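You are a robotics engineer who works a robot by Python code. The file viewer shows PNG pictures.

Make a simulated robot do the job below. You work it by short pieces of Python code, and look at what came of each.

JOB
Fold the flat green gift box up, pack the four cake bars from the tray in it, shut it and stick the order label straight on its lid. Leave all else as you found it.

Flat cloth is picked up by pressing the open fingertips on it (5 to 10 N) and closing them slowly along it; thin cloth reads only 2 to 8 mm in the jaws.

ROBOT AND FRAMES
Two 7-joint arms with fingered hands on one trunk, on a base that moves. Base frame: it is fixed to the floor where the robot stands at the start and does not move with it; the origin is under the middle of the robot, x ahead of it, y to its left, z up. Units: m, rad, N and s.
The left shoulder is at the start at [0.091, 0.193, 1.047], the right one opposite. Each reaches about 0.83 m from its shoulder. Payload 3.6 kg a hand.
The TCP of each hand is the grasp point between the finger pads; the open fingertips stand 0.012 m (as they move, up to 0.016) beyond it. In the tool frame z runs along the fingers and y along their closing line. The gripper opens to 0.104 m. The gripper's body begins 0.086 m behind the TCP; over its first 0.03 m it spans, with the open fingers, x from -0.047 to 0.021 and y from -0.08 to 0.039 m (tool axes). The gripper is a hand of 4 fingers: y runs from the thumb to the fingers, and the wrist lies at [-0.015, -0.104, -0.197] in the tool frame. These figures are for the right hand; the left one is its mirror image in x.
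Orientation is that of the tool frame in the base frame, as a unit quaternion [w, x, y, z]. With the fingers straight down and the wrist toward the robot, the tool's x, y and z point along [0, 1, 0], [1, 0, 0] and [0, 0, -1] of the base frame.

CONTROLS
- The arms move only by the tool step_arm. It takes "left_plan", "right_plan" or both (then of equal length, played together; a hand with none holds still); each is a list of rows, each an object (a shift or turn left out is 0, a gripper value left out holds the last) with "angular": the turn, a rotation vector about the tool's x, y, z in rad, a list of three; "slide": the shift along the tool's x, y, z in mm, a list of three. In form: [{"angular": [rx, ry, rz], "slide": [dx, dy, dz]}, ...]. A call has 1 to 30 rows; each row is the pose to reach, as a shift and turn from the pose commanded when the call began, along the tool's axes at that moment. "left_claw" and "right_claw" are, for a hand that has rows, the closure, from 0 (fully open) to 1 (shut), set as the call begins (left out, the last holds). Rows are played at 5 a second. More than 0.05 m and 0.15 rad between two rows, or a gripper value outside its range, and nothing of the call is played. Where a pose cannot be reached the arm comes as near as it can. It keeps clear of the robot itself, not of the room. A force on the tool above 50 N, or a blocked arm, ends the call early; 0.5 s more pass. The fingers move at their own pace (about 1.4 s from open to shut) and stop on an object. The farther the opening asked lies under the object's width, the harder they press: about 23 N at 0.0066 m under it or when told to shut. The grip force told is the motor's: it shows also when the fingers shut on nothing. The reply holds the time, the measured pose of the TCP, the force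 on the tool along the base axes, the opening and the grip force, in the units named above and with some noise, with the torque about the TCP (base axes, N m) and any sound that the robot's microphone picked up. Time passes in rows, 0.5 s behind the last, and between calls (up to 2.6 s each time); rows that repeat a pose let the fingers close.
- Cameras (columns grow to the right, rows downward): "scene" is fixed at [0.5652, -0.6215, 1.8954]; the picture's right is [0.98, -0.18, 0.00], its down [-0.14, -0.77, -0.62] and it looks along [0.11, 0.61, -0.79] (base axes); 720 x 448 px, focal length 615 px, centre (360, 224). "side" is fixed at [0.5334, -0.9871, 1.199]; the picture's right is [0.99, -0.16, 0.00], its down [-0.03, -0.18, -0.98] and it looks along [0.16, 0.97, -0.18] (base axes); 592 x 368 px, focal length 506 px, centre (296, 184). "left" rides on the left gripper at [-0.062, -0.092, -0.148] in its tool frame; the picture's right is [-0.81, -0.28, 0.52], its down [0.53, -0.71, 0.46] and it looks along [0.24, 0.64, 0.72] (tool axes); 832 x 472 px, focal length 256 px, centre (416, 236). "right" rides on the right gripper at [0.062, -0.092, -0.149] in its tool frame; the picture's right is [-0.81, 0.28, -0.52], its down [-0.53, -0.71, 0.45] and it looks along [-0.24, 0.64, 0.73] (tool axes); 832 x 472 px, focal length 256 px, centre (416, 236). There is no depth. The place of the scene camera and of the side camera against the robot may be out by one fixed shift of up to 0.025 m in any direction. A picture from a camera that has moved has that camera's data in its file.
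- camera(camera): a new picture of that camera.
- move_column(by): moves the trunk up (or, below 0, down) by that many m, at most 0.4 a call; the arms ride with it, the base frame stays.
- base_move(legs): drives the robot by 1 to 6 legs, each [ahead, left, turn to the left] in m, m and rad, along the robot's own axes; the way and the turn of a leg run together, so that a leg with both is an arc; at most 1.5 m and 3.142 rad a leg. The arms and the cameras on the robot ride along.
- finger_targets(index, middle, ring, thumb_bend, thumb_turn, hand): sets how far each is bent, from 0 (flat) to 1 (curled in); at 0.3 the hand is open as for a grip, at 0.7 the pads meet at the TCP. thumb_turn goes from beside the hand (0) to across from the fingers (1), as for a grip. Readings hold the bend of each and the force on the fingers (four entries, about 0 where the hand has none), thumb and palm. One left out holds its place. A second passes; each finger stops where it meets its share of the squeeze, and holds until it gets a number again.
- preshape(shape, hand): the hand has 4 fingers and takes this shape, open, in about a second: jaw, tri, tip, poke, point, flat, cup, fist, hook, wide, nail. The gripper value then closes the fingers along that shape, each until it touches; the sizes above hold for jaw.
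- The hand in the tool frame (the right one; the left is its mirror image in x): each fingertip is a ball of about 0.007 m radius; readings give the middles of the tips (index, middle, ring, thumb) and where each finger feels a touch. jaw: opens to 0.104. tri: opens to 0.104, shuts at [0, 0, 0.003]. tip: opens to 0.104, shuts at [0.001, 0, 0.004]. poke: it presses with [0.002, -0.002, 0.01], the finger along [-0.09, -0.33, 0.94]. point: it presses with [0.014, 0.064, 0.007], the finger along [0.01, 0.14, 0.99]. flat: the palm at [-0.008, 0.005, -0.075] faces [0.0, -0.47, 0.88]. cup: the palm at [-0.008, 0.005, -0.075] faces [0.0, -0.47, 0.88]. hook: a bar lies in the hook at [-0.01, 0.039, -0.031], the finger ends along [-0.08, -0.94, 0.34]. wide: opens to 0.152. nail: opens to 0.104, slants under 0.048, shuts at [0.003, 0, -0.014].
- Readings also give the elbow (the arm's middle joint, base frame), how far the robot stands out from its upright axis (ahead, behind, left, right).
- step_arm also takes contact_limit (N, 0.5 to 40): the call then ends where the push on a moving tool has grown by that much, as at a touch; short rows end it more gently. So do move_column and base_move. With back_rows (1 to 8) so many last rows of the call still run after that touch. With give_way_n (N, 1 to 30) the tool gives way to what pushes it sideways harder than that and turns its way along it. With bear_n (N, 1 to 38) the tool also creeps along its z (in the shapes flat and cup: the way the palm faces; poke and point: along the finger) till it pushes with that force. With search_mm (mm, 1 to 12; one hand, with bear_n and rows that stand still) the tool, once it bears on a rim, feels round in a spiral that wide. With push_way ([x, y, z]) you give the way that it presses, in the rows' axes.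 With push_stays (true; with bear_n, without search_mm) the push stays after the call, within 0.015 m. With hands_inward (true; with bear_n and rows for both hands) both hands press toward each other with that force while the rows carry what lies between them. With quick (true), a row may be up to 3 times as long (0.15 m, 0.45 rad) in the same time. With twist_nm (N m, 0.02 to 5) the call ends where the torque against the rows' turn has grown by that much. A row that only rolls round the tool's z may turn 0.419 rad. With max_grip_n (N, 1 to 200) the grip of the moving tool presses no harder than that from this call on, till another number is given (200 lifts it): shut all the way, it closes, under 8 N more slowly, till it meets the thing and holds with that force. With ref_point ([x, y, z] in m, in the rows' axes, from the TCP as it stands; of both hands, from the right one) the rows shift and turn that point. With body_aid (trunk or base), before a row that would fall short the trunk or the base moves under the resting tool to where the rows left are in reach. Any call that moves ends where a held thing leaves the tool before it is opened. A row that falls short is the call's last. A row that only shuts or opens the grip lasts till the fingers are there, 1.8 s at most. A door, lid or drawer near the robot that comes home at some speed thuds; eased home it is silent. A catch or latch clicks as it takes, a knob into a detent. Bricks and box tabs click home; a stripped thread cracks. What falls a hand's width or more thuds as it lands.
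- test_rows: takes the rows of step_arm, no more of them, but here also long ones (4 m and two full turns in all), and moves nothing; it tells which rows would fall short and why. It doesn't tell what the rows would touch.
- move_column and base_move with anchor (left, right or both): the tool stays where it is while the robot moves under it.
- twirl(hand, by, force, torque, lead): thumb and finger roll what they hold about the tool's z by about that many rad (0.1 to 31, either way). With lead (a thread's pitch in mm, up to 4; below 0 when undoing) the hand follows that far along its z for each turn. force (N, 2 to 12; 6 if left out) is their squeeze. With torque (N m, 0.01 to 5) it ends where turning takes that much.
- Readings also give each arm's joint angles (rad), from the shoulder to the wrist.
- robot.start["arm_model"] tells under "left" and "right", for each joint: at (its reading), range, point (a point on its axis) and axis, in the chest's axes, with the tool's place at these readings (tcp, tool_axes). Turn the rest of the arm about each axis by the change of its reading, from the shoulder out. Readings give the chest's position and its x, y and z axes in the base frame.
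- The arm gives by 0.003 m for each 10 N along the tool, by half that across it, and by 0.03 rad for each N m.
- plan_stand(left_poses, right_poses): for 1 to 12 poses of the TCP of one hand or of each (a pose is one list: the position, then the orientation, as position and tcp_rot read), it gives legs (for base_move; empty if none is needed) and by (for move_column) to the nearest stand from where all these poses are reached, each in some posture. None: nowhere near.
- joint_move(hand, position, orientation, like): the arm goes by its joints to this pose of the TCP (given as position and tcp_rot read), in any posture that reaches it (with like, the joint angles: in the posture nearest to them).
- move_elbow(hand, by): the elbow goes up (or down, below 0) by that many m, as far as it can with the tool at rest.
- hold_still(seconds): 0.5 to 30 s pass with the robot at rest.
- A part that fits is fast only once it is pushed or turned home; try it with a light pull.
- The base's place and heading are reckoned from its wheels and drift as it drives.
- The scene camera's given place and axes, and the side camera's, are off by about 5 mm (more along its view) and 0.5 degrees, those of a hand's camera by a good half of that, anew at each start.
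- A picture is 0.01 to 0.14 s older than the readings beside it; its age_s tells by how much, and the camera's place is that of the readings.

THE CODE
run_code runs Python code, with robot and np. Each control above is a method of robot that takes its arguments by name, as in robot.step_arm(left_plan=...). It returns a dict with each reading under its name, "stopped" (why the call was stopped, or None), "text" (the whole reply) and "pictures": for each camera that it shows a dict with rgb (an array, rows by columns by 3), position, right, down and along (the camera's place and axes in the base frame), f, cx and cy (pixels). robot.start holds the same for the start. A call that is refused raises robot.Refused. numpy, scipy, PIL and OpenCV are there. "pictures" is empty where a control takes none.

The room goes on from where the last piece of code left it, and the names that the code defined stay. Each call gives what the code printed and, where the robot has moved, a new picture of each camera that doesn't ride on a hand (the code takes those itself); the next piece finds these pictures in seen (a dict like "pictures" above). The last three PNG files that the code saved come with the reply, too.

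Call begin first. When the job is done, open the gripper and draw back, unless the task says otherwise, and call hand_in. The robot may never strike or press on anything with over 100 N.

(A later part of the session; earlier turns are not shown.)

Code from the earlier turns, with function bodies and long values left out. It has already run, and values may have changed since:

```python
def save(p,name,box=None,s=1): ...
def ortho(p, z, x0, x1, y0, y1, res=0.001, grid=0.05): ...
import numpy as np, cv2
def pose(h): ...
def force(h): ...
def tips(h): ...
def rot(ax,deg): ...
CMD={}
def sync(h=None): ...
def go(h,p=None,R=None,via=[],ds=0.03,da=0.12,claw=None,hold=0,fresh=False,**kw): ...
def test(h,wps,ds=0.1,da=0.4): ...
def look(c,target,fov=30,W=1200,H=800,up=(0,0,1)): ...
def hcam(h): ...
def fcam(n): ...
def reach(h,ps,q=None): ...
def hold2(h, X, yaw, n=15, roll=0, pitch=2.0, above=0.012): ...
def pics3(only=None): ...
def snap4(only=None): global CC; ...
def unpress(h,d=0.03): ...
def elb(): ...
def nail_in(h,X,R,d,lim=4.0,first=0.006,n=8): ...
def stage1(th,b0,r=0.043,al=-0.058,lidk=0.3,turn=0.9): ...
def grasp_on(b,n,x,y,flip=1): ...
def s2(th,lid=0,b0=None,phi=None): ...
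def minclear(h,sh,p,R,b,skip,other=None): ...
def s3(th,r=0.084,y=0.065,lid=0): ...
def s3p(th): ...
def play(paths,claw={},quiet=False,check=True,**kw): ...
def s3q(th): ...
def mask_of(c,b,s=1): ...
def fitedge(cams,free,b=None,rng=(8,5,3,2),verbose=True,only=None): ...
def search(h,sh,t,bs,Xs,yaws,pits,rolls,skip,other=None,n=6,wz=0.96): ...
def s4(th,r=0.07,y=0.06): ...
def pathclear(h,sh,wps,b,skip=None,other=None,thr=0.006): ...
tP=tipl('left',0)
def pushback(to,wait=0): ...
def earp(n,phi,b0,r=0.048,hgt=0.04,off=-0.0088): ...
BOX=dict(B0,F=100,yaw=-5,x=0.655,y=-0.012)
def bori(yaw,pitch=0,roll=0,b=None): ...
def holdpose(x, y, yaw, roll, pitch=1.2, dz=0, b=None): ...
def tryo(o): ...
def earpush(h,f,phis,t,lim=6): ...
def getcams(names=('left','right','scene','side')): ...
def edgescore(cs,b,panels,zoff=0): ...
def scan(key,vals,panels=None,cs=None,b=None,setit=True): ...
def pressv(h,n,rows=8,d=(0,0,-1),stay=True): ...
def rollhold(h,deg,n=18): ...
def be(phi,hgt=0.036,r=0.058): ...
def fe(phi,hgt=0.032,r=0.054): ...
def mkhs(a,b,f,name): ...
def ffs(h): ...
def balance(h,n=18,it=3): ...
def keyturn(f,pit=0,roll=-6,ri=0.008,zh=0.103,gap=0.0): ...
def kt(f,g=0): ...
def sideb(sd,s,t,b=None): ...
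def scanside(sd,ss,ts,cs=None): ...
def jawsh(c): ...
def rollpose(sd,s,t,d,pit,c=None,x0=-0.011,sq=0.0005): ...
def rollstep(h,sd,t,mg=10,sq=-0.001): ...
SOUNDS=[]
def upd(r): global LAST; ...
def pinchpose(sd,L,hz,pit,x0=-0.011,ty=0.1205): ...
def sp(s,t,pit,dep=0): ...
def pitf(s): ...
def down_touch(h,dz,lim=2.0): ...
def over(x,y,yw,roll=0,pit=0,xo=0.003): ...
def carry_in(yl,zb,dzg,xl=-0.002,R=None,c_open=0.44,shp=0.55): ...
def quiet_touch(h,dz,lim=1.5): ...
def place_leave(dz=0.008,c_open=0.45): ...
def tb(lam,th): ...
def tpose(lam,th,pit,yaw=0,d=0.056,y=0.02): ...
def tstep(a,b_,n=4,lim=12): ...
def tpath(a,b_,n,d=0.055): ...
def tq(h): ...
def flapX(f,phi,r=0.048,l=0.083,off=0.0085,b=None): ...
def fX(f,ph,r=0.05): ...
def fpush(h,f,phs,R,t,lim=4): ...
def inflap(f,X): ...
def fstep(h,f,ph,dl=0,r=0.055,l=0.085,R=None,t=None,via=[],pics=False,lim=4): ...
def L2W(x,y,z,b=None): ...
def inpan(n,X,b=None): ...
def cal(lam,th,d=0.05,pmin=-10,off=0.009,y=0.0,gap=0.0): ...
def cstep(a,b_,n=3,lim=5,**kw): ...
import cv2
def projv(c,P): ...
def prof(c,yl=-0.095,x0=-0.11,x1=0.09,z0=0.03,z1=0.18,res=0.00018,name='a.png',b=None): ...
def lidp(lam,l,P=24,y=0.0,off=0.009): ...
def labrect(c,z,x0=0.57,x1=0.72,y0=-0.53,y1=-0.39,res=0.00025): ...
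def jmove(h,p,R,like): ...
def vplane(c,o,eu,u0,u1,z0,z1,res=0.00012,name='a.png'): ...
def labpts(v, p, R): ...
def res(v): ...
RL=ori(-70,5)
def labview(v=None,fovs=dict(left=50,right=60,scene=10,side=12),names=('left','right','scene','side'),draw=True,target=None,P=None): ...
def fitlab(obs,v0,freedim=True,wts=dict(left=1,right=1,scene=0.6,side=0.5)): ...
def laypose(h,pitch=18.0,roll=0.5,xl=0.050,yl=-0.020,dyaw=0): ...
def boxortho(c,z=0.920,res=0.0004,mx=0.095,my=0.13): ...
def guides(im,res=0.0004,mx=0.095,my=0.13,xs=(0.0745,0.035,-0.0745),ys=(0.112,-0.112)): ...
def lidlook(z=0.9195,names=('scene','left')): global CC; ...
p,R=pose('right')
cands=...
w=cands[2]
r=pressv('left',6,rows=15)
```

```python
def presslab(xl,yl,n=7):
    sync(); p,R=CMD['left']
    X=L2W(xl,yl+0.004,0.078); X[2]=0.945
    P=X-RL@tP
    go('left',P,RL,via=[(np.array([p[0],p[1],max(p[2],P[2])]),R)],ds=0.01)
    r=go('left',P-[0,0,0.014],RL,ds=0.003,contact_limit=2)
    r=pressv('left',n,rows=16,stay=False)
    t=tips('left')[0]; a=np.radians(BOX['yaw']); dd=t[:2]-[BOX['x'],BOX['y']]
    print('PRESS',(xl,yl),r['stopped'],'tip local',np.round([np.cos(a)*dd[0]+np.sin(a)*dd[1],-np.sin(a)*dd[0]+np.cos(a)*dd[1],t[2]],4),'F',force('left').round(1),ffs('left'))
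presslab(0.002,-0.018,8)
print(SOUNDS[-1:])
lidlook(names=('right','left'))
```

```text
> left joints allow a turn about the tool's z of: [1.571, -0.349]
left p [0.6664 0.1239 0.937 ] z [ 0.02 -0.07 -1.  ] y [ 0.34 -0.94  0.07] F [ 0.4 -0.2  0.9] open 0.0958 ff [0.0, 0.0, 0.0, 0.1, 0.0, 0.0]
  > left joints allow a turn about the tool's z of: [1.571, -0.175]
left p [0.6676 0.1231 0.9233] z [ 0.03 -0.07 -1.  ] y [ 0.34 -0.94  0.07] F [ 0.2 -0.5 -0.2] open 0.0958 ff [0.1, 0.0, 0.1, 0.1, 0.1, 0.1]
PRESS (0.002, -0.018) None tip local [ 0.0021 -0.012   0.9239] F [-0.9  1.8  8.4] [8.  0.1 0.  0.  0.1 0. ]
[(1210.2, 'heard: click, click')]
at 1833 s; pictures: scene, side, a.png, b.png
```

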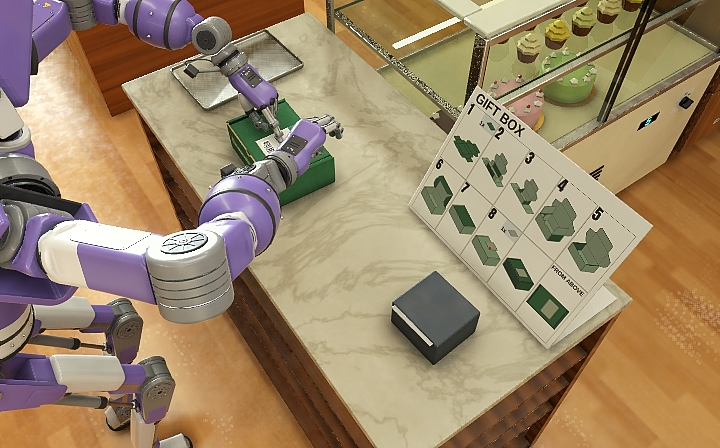

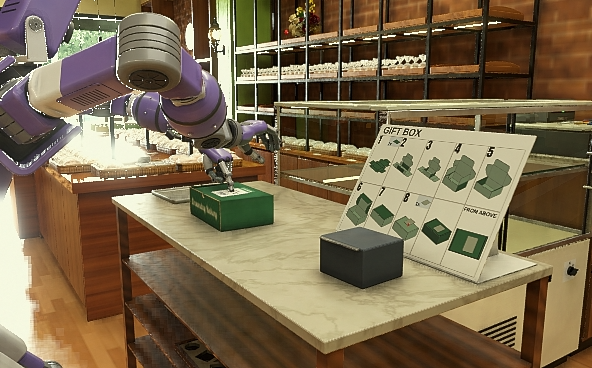

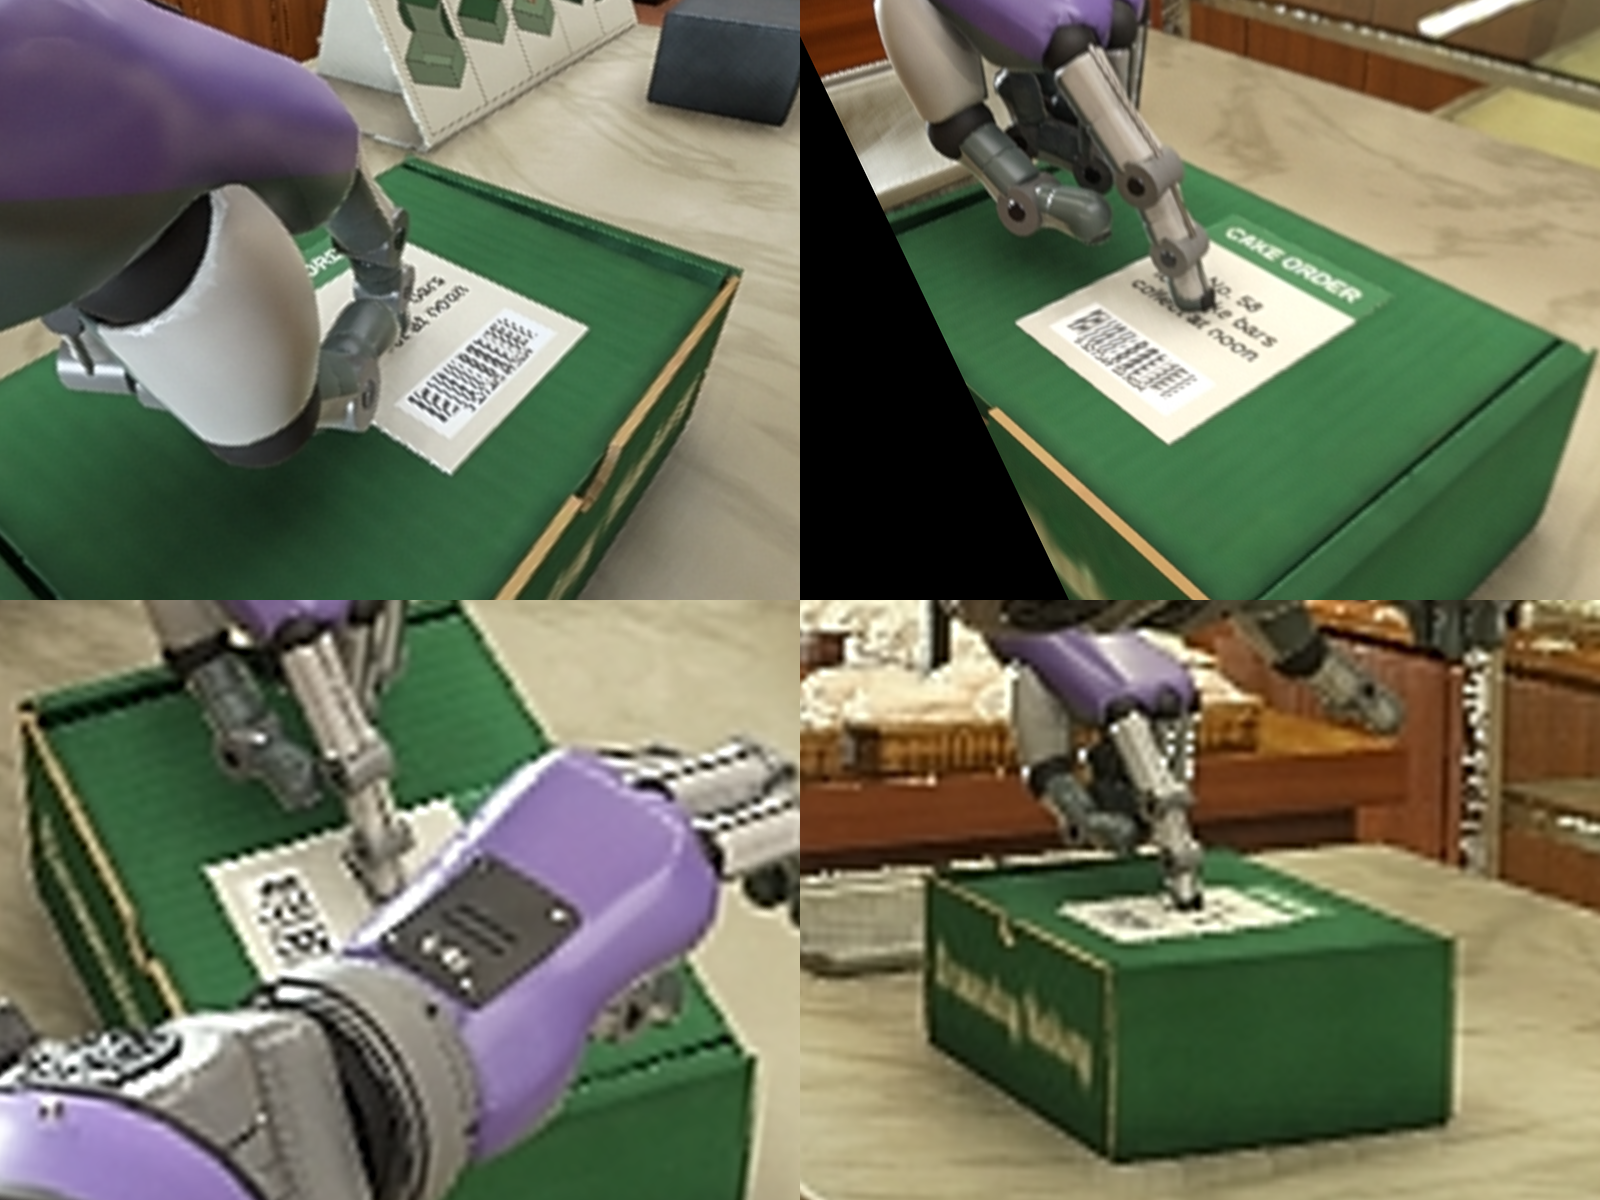

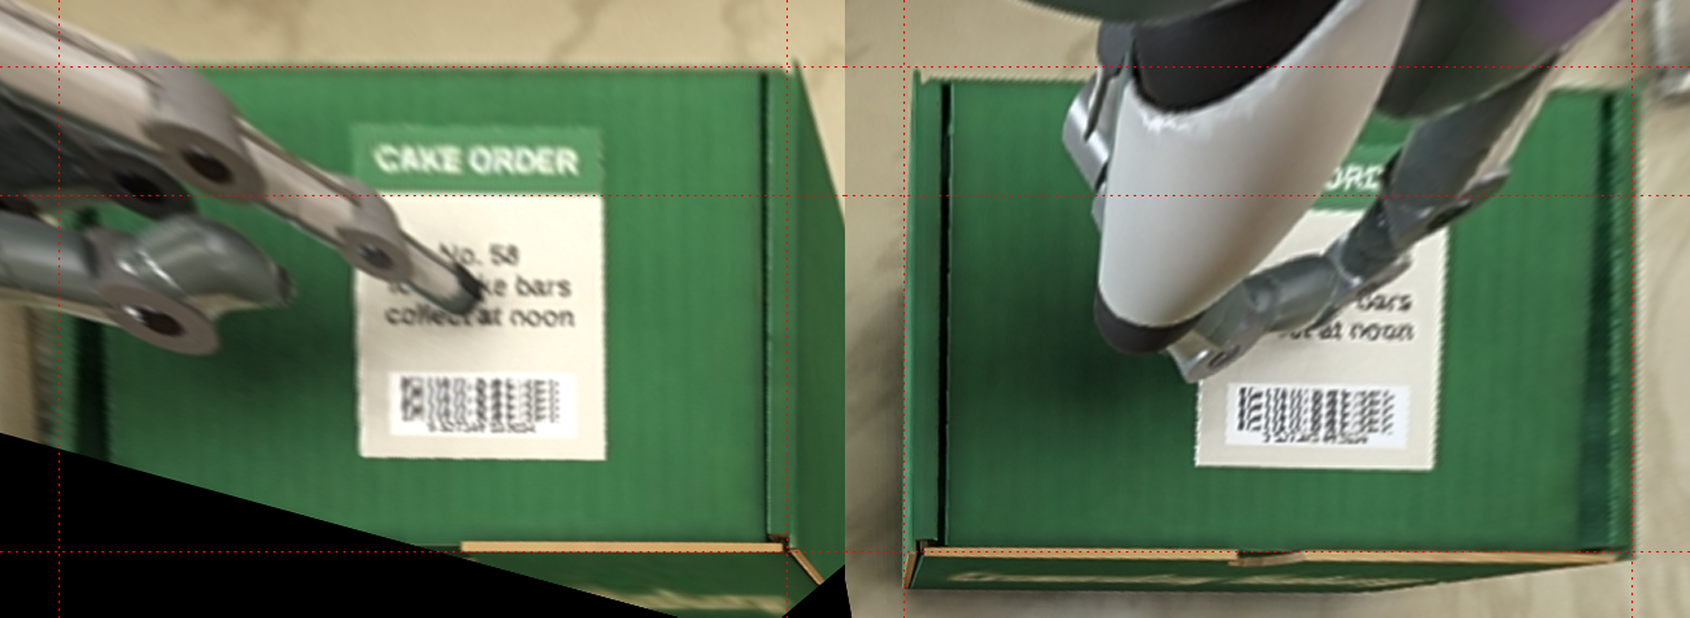

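```python
for xl,yl in [(0.038,0.001),(0.038,-0.049),(-0.033,-0.049),(-0.033,-0.024),(-0.033,0.001)]:
    presslab(xl,yl,7)
sync(); p,R=CMD['left']
go('left',p+[0,0,0.025],R,ds=0.006)
print(SOUNDS[-1:])
lidlook(names=('right','left'))
```

```text
> left joints allow a turn about the tool's z of: [0.873, -0.349]
left p [0.7032 0.139  0.9324] z [ 0.02 -0.07 -1.  ] y [ 0.34 -0.94  0.07] F [ 0.5 -0.6  0.5] open 0.0958 ff [0.1, 0.1, 0.1, 0.1, 0.0, 0.0]
STOPPED: stopped in row 5 (left hand): the force on the tool changed by as much as was asked; the commanded pose now lies on the row's line, as far along as the tool got
  > left joints allow a turn about the tool's z of: [0.873, -0.349]
  > stopped in row 5 (left hand): the force on the tool changed by as much as was asked; the commanded pose now lies on the row's line, as far along as the tool got
left p [0.7046 0.138  0.922 ] z [ 0.02 -0.07 -1.  ] y [ 0.34 -0.94  0.08] F [ 0.3 -0.7  1.6] open 0.0 ff [1.4, 0.0, 0.1, 0.0, 0.0, 0.0]
PRESS (0.038, 0.001) None tip local [0.0369 0.004  0.9245] F [-1.2  1.1  8.3] [8.2 0.  0.  0.1 0.  0. ]
  > left joints allow a turn about the tool's z of: [0.873, -0.349]
left p [0.7003 0.0888 0.9346] z [ 0.03 -0.07 -1.  ] y [ 0.34 -0.94  0.07] F [-0.1 -0.   0. ] open 0.096 ff [0.0, 0.0, 0.1, 0.0, 0.1, 0.0]
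STOPPED: stopped in row 5 (left hand): the force on the tool changed by as much as was asked; the commanded pose now lies on the row's line, as far along as the tool got
  > left joints allow a turn about the tool's z of: [0.873, -0.349]
  > stopped in row 5 (left hand): the force on the tool changed by as much as was asked; the commanded pose now lies on the row's line, as far along as the tool got
left p [0.7    0.0891 0.9212] z [ 0.03 -0.07 -1.  ] y [ 0.34 -0.94  0.08] F [-0.9  1.4  1.3] open 0.0002 ff [1.1, 0.0, 0.0, 0.0, 0.1, 0.2]
PRESS (0.038, -0.049) None tip local [ 0.037  -0.0444  0.9257] F [-0.6  0.5  6.8] [7.2 0.  0.  0.  0.1 0.1]
  > left joints allow a turn about the tool's z of: [2.618, -0.175]
left p [0.629  0.0916 0.9341] z [ 0.02 -0.06 -1.  ] y [ 0.34 -0.94  0.07] F [ 0.4  0.1 -0.2] open 0.0962 ff [0.0, 0.1, 0.0, 0.1, 0.0, 0.0]
  > left joints allow a turn about the tool's z of: [2.618, -0.175]
left p [0.6319 0.093  0.9203] z [ 0.02 -0.06 -1.  ] y [ 0.34 -0.94  0.07] F [0.  0.  0.7] open 0.0962 ff [0.0, 0.0, 0.1, 0.0, 0.1, 0.0]
PRESS (-0.033, -0.049) None tip local [-0.033  -0.0473  0.9217] F [ 1.1 -0.6  7.2] [6.8 0.  0.  0.  0.  0.1]
  > left joints allow a turn about the tool's z of: [2.618, -0.175]
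left p [0.6293 0.1211 0.9346] z [ 0.03 -0.06 -1.  ] y [ 0.35 -0.94  0.07] F [0.6 0.3 0.3] open 0.0962 ff [0.0, 0.0, 0.0, 0.1, 0.0, 0.1]
  > left joints allow a turn about the tool's z of: [2.618, -0.175]
left p [0.6306 0.1206 0.9224] z [ 0.03 -0.06 -1.  ] y [ 0.35 -0.94  0.07] F [-0.4  0.3 -1.1] open 0.0962 ff [0.0, 0.0, 0.0, 0.0, 0.0, 0.0]
PRESS (-0.033, -0.024) None tip local [-0.0335 -0.0184  0.9221] F [-0.2  1.4  7.8] [7.9 0.1 0.  0.  0.1 0. ]
  > left joints allow a turn about the tool's z of: [2.618, -0.175]
left p [0.6316 0.1432 0.936 ] z [ 0.02 -0.07 -1.  ] y [ 0.34 -0.94  0.07] F [ 0.1 -0.5  0. ] open 0.0959 ff [0.0, 0.1, 0.0, 0.0, 0.0, 0.1]
  > left joints allow a turn about the tool's z of: [2.618, -0.175]
left p [0.6321 0.1448 0.9224] z [ 0.02 -0.07 -1.  ] y [ 0.34 -0.94  0.07] F [-0.2  0.2 -0.8] open 0.0959 ff [0.1, 0.0, 0.0, 0.0, 0.0, 0.0]
PRESS (-0.033, 0.001) None tip local [-0.0356  0.0052  0.9223] F [-0.8  0.2  6.7] [7.  0.  0.  0.1 0.1 0.1]
  > left joints allow a turn about the tool's z of: [2.618, -3.142]
left p [0.6324 0.1436 0.9367] z [ 0.02 -0.07 -1.  ] y [ 0.34 -0.94  0.07] F [-0.2 -0.7 -1. ] open 0.0959 ff [0.1, 0.0, 0.0, 0.0, 0.0, 0.1]
[(1210.2, 'heard: click, click')]
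at 1870 s; pictures: scene, side, a.png, b.png
```

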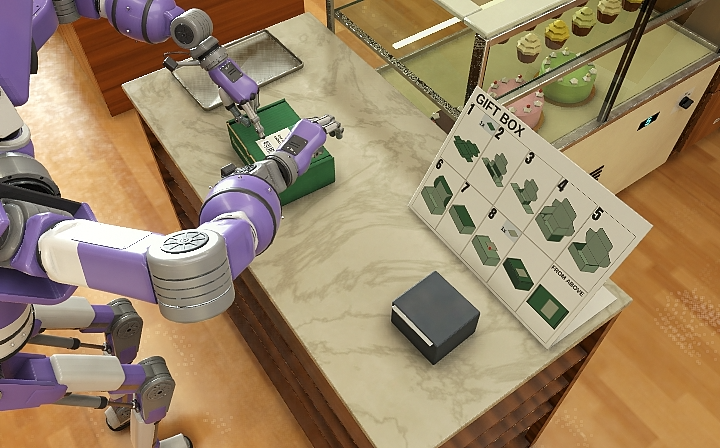

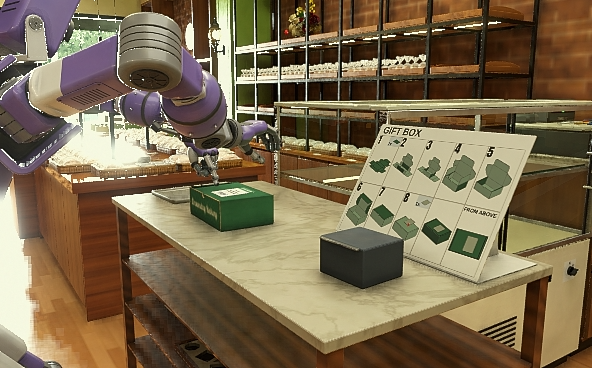

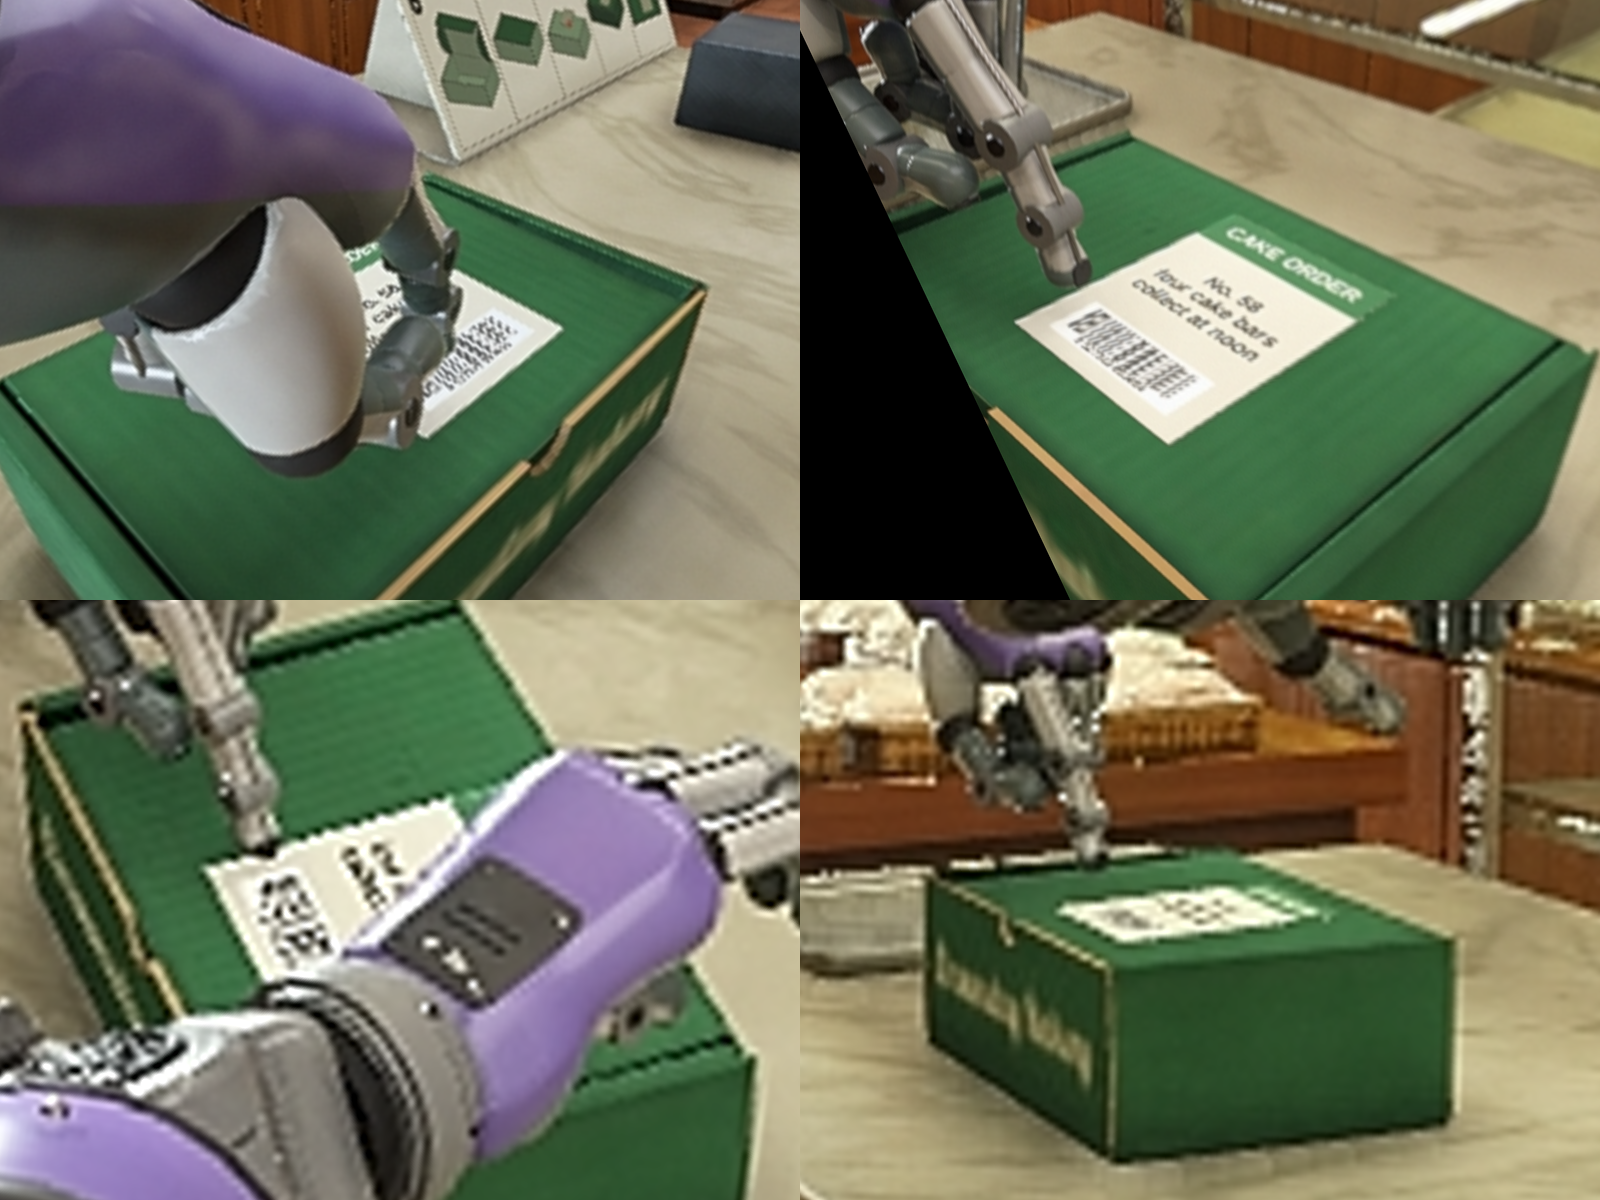

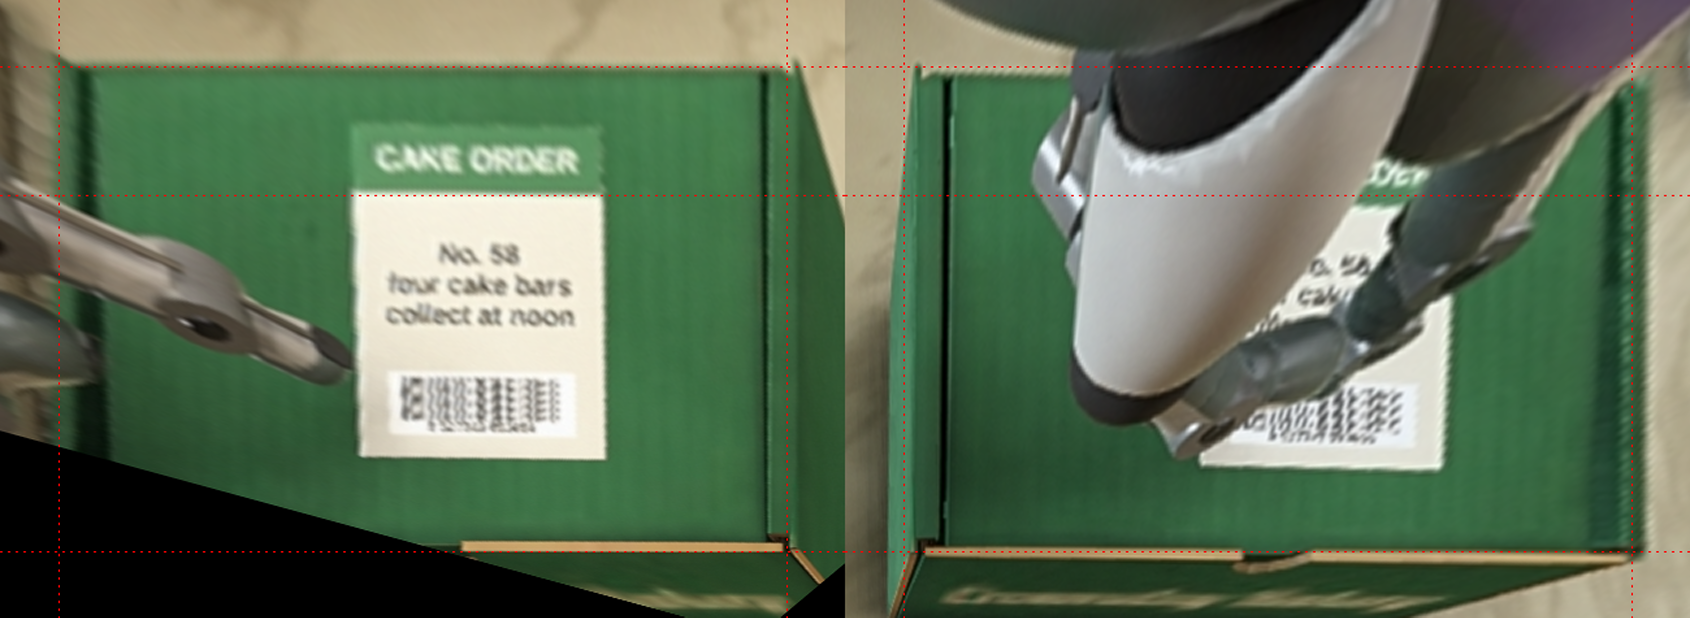

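```python
c0=hcam('right')
sync(); p,R=CMD['left']
X=L2W(0.002,-0.028,0.078); X[2]=0.940
P=X-RL@tP
go('left',P,RL,ds=0.01)
go('left',P-[0,0,0.011],RL,ds=0.003,contact_limit=1.5)
r=pressv('left',2,rows=10,stay=False); print(tips('left')[0],force('left'),ffs('left'))
dy=rot('z',BOX['yaw'])@np.array([0,1.,0])
for k in range(3):
    sync(); R=CMD['left'][1]
    rows=[dict(slide=list(R.T@dy*1.0*(i+1))) for i in range(6)]
    r=upd(robot.step_arm(left_plan=rows,bear_n=2,push_way=list(R.T@np.array([0,0,-1.]))))
    print(k,tips('left')[0],pose('left')[0],force('left').round(2),ffs('left'))
sync(); p,R=CMD['left']
go('left',p+[0,0,0.03],R,ds=0.006)
c1=hcam('right')
o=np.hstack([guides(boxortho(c,0.9195)) for c in (c0,c1)])
save(cv2.resize(o,None,fx=1.3,fy=1.3,interpolation=cv2.INTER_CUBIC),'a.png')
```

```text
> left joints allow a turn about the tool's z of: [1.571, -0.175]
left p [0.6656 0.1083 0.9346] z [ 0.03 -0.08 -1.  ] y [ 0.34 -0.94  0.09] F [-0.3  0.3 -0.7] open 0.0959 ff [0.1, 0.0, 0.0, 0.1, 0.1, 0.0]
  > left joints allow a turn about the tool's z of: [1.571, -0.175]
left p [0.6644 0.1077 0.9232] z [ 0.03 -0.09 -1.  ] y [ 0.34 -0.94  0.09] F [-0.  -0.3 -0.1] open 0.0959 ff [0.0, 0.0, 0.0, 0.0, 0.0, 0.1]
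[0.6744 0.0444 0.9247] [0.0041 1.2083 1.8   ] [2.1 0.1 0.  0.  0.  0. ]
0 [0.6752 0.051  0.9252] [0.666  0.1145 0.9188] [-0.32  0.26  2.9 ] [2.8 0.  0.1 0.  0.1 0.1]
1 [0.6751 0.0577 0.9252] [0.6658 0.1211 0.9189] [ 0.67 -1.19  2.6 ] [2.  0.1 0.  0.  0.  0.1]
2 [0.6755 0.0637 0.9243] [0.6665 0.1267 0.9186] [-0.69  0.42  2.  ] [1.9 0.1 0.  0.  0.1 0.1]
  > left joints allow a turn about the tool's z of: [1.571, -0.349]
left p [0.6655 0.1262 0.9482] z [ 0.03 -0.09 -1.  ] y [ 0.34 -0.94  0.09] F [-0.1  0.8 -0.3] open 0.096 ff [0.0, 0.1, 0.0, 0.0, 0.1, 0.1]
at 1881 s; pictures: scene, side, a.png
```

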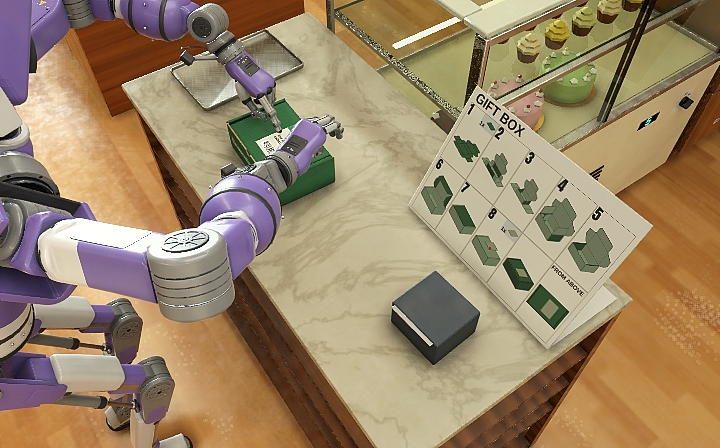

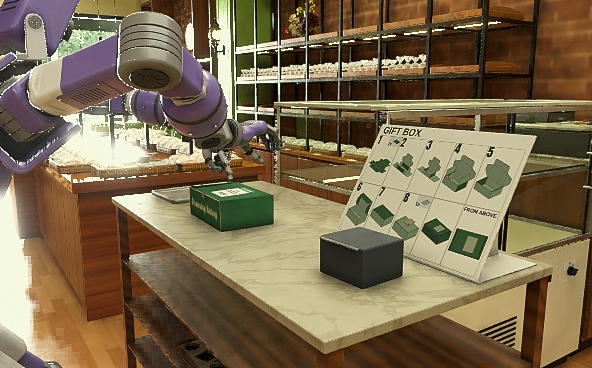

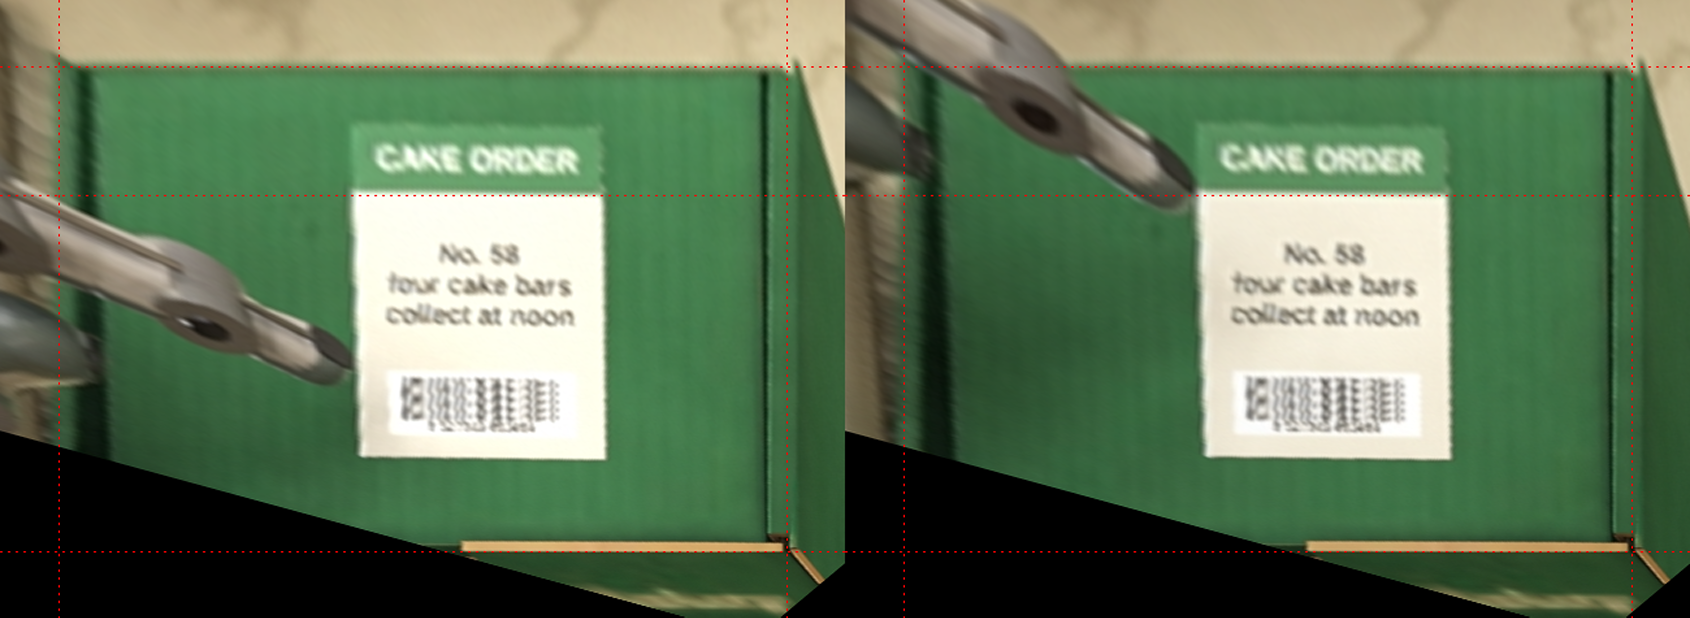

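```python
def loc(t):
    a=np.radians(BOX['yaw']); dd=t[:2]-[BOX['x'],BOX['y']]
    return np.round([np.cos(a)*dd[0]+np.sin(a)*dd[1],-np.sin(a)*dd[0]+np.cos(a)*dd[1],t[2]],4)
import io,contextlib
def stroke(xl,y0=-0.050,L=0.058,n=5):
    with contextlib.redirect_stdout(io.StringIO()):
        sync(); p,R=CMD['left']
        X=L2W(xl,y0,0.078); X[2]=0.945; P=X-RL@tP
        go('left',P,RL,via=[(np.array([p[0],p[1],max(p[2],P[2])]),R)],ds=0.012)
        go('left',P-[0,0,0.013],RL,ds=0.003,contact_limit=2)
        pressv('left',n,rows=10,stay=False); t0=loc(tips('left')[0])
        sync(); R=CMD['left'][1]
        rows=[dict(slide=list(R.T@dy*L*1000*(i+1)/24)) for i in range(24)]
        r=upd(robot.step_arm(left_plan=rows,bear_n=n,push_way=list(R.T@np.array([0,0,-1.]))))
        t1=loc(tips('left')[0]); F=force('left').round(1)
        sync(); p,R=CMD['left']; go('left',p+[0,0,0.022],R,ds=0.006)
    print(r['stopped'],t0,t1,F)
stroke(0.021)
c1=hcam('right')
o=np.hstack([guides(boxortho(c,0.9195)) for c in (c0,c1)])
save(cv2.resize(o,None,fx=1.3,fy=1.3,interpolation=cv2.INTER_CUBIC),'a.png')
```

```text
None [ 0.0223 -0.0495  0.925 ] [0.0217 0.0061 0.9244] [-0.7 -3.2  4.9]
at 1893 s; pictures: scene, side, a.png
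```

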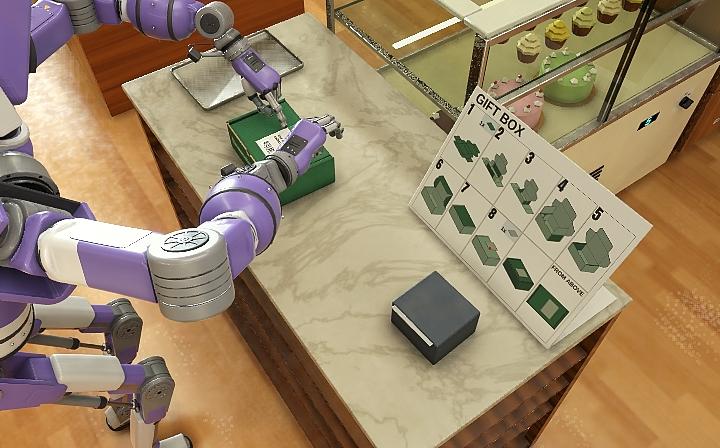

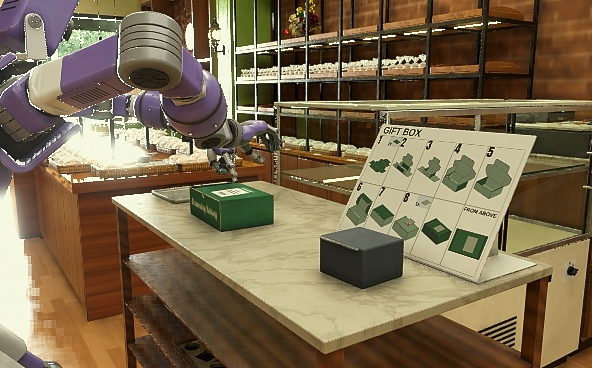

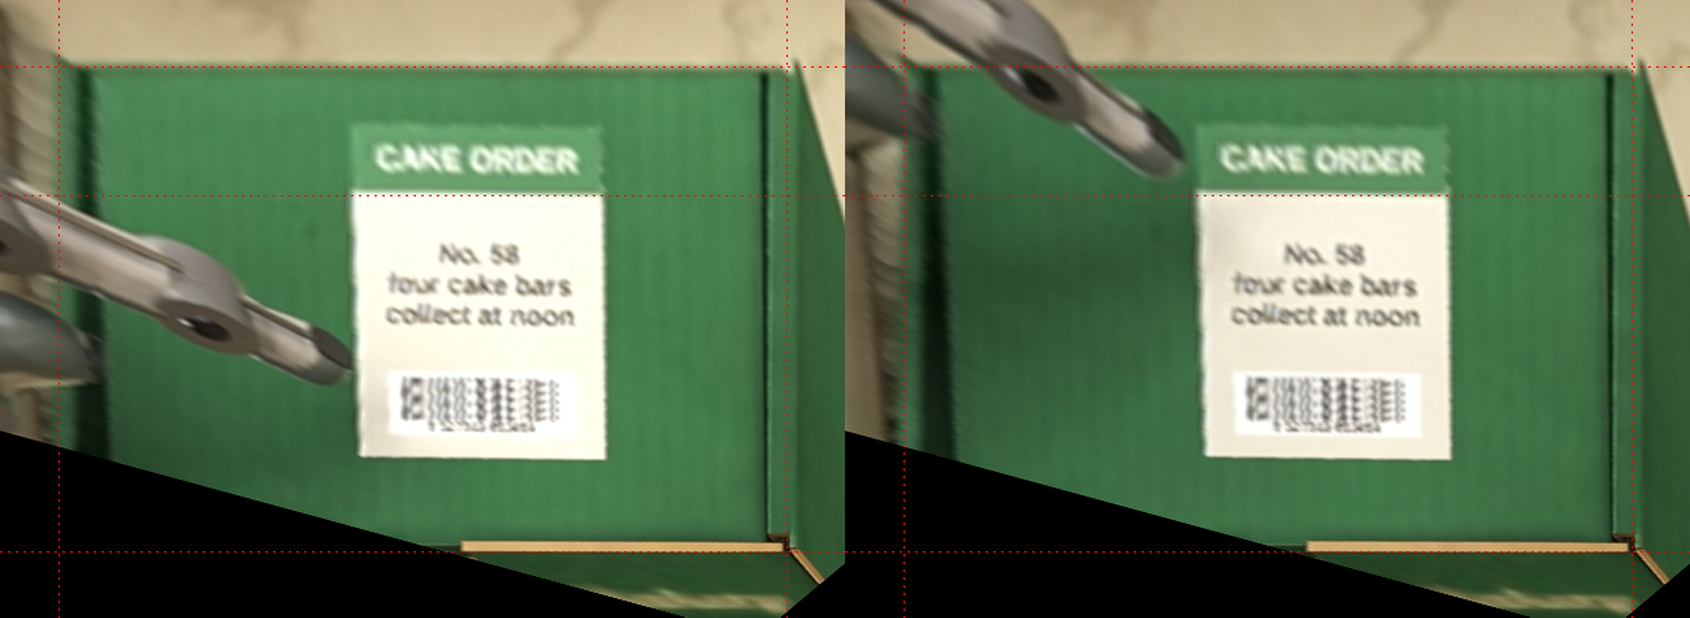

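```python
for xl in (0.041,0.001,-0.019,-0.037): stroke(xl,n=4.5)
sync(); p,R=CMD['left']
X=np.array([0.70,0.20,1.05]); 
r=go('left',X-RL@tP,RL,via=[(p+[0,0,0.05],R)],ds=0.02)
CC={n:(hcam(n) if n in('left','right') else fcam(n)) for n in('left','right','side','scene')}
o=np.hstack([guides(boxortho(c,0.9195)) for c in (CC['right'],CC['left'])])
save(cv2.resize(o,None,fx=1.3,fy=1.3,interpolation=cv2.INTER_CUBIC),'a.png')
save(np.hstack([look(CC[n],L2W(0,0,0.05),65,800,600)['rgb'] for n in('left','right')]),'b.png')
print(SOUNDS[-1:])
```

```text
None [ 0.0402 -0.0485  0.9257] [0.0417 0.0081 0.9256] [-1.  -2.4  4.1]
None [-0.0002 -0.0486  0.9239] [-0.0015  0.0082  0.9226] [-0.4 -2.2  4.4]
None [-0.0196 -0.0497  0.924 ] [-0.0201  0.0068  0.9242] [-0.5 -2.3  4.3]
None [-0.0364 -0.051   0.9231] [-0.0366  0.0075  0.9233] [-0.5 -1.4  3. ]
  > left joints allow a turn about the tool's z of: [0.873, -3.665]
left p [0.6938 0.2643 1.0445] z [ 0.03 -0.09 -1.  ] y [ 0.34 -0.94  0.09] F [-0.3  1.  -0.4] open 0.0 ff [0.0, 0.1, 0.0, 0.0, 0.0, 0.0]
[(1210.2, 'heard: click, click')]
at 1943 s; pictures: scene, side, a.png, b.png
```

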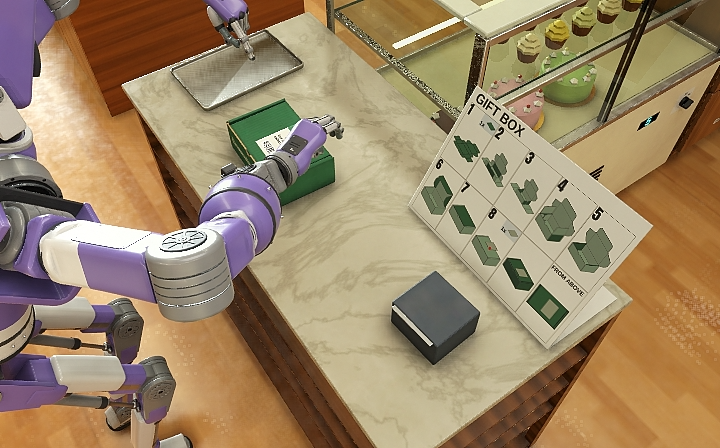

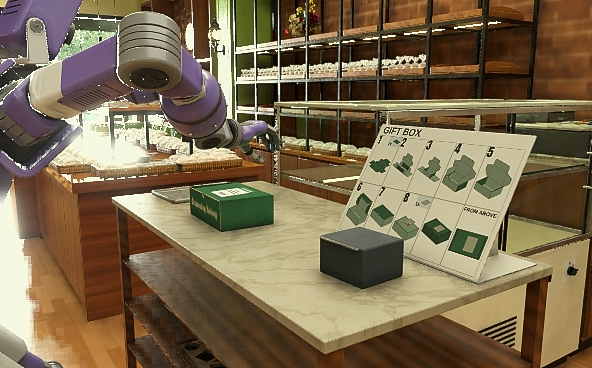

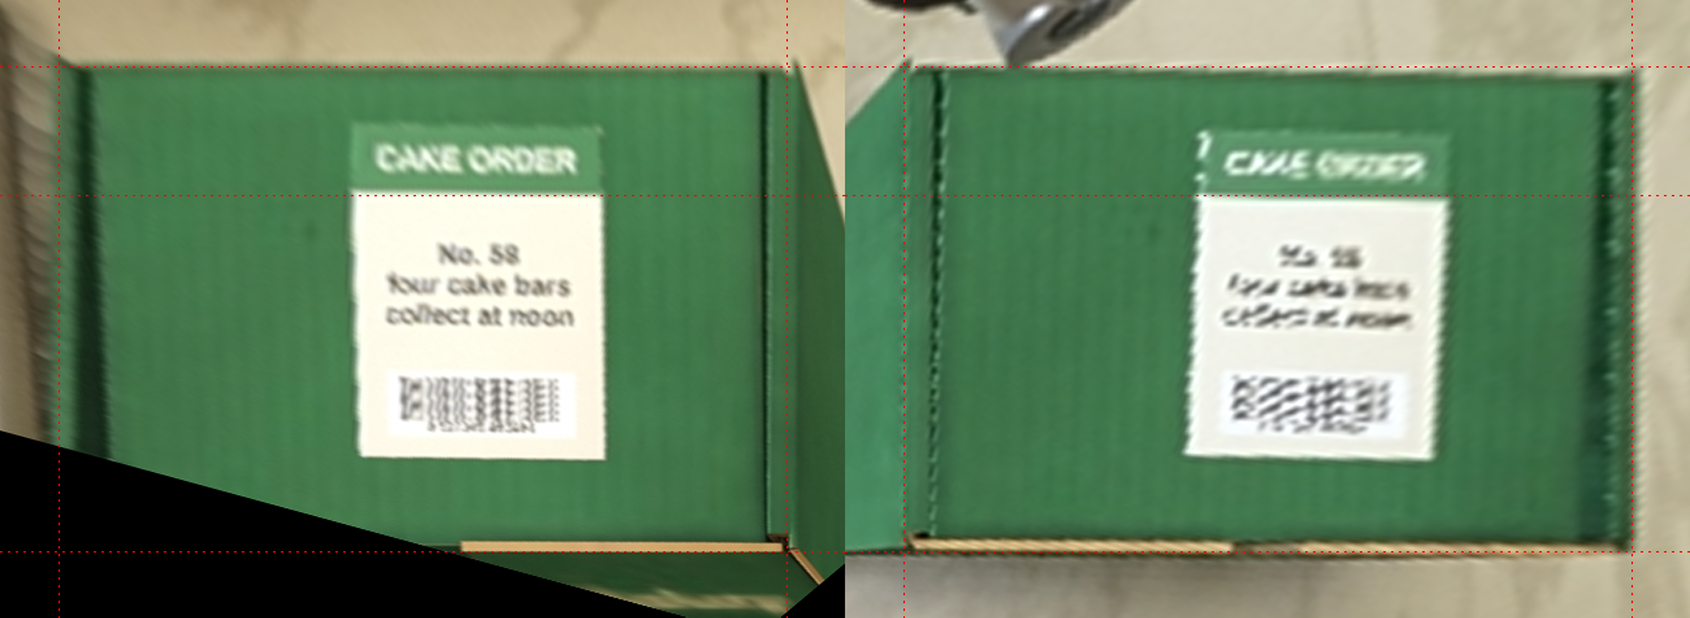

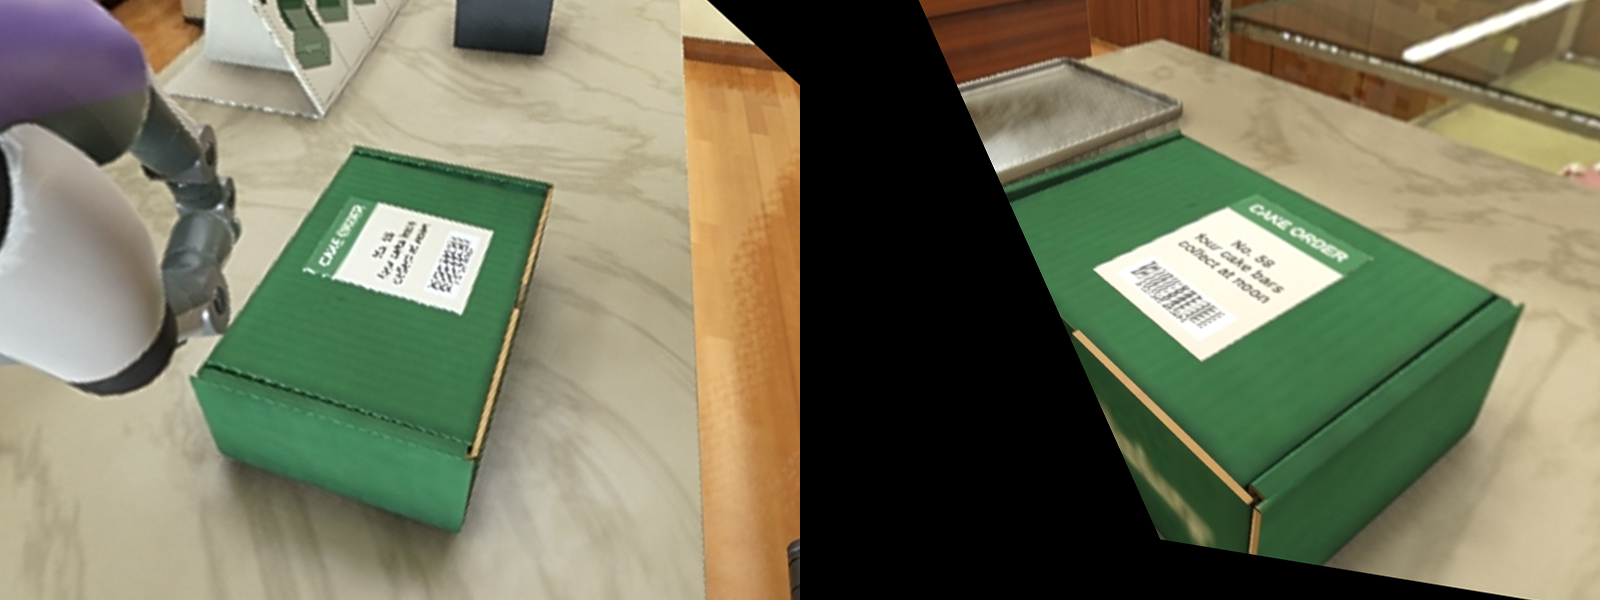

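```python
s0=robot.start['pictures']['scene']['rgb']; s1=CC['scene']['rgb']
save(cv2.resize(np.hstack([s0,s1]),None,fx=1.15,fy=1.15,interpolation=cv2.INTER_CUBIC),'a.png')
c=dict(CC['scene']); c['rgb']=s0
o0=ortho(c,0.842,0.45,1.06,-0.66,0.58,0.0012,0.1); o1=ortho(CC['scene'],0.842,0.45,1.06,-0.66,0.58,0.0012,0.1)
save(np.vstack([o0,o1]),'b.png')
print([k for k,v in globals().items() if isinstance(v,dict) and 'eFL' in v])
```

```text
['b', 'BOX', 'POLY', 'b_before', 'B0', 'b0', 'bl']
at 1943 s; pictures: a.png, b.png
```

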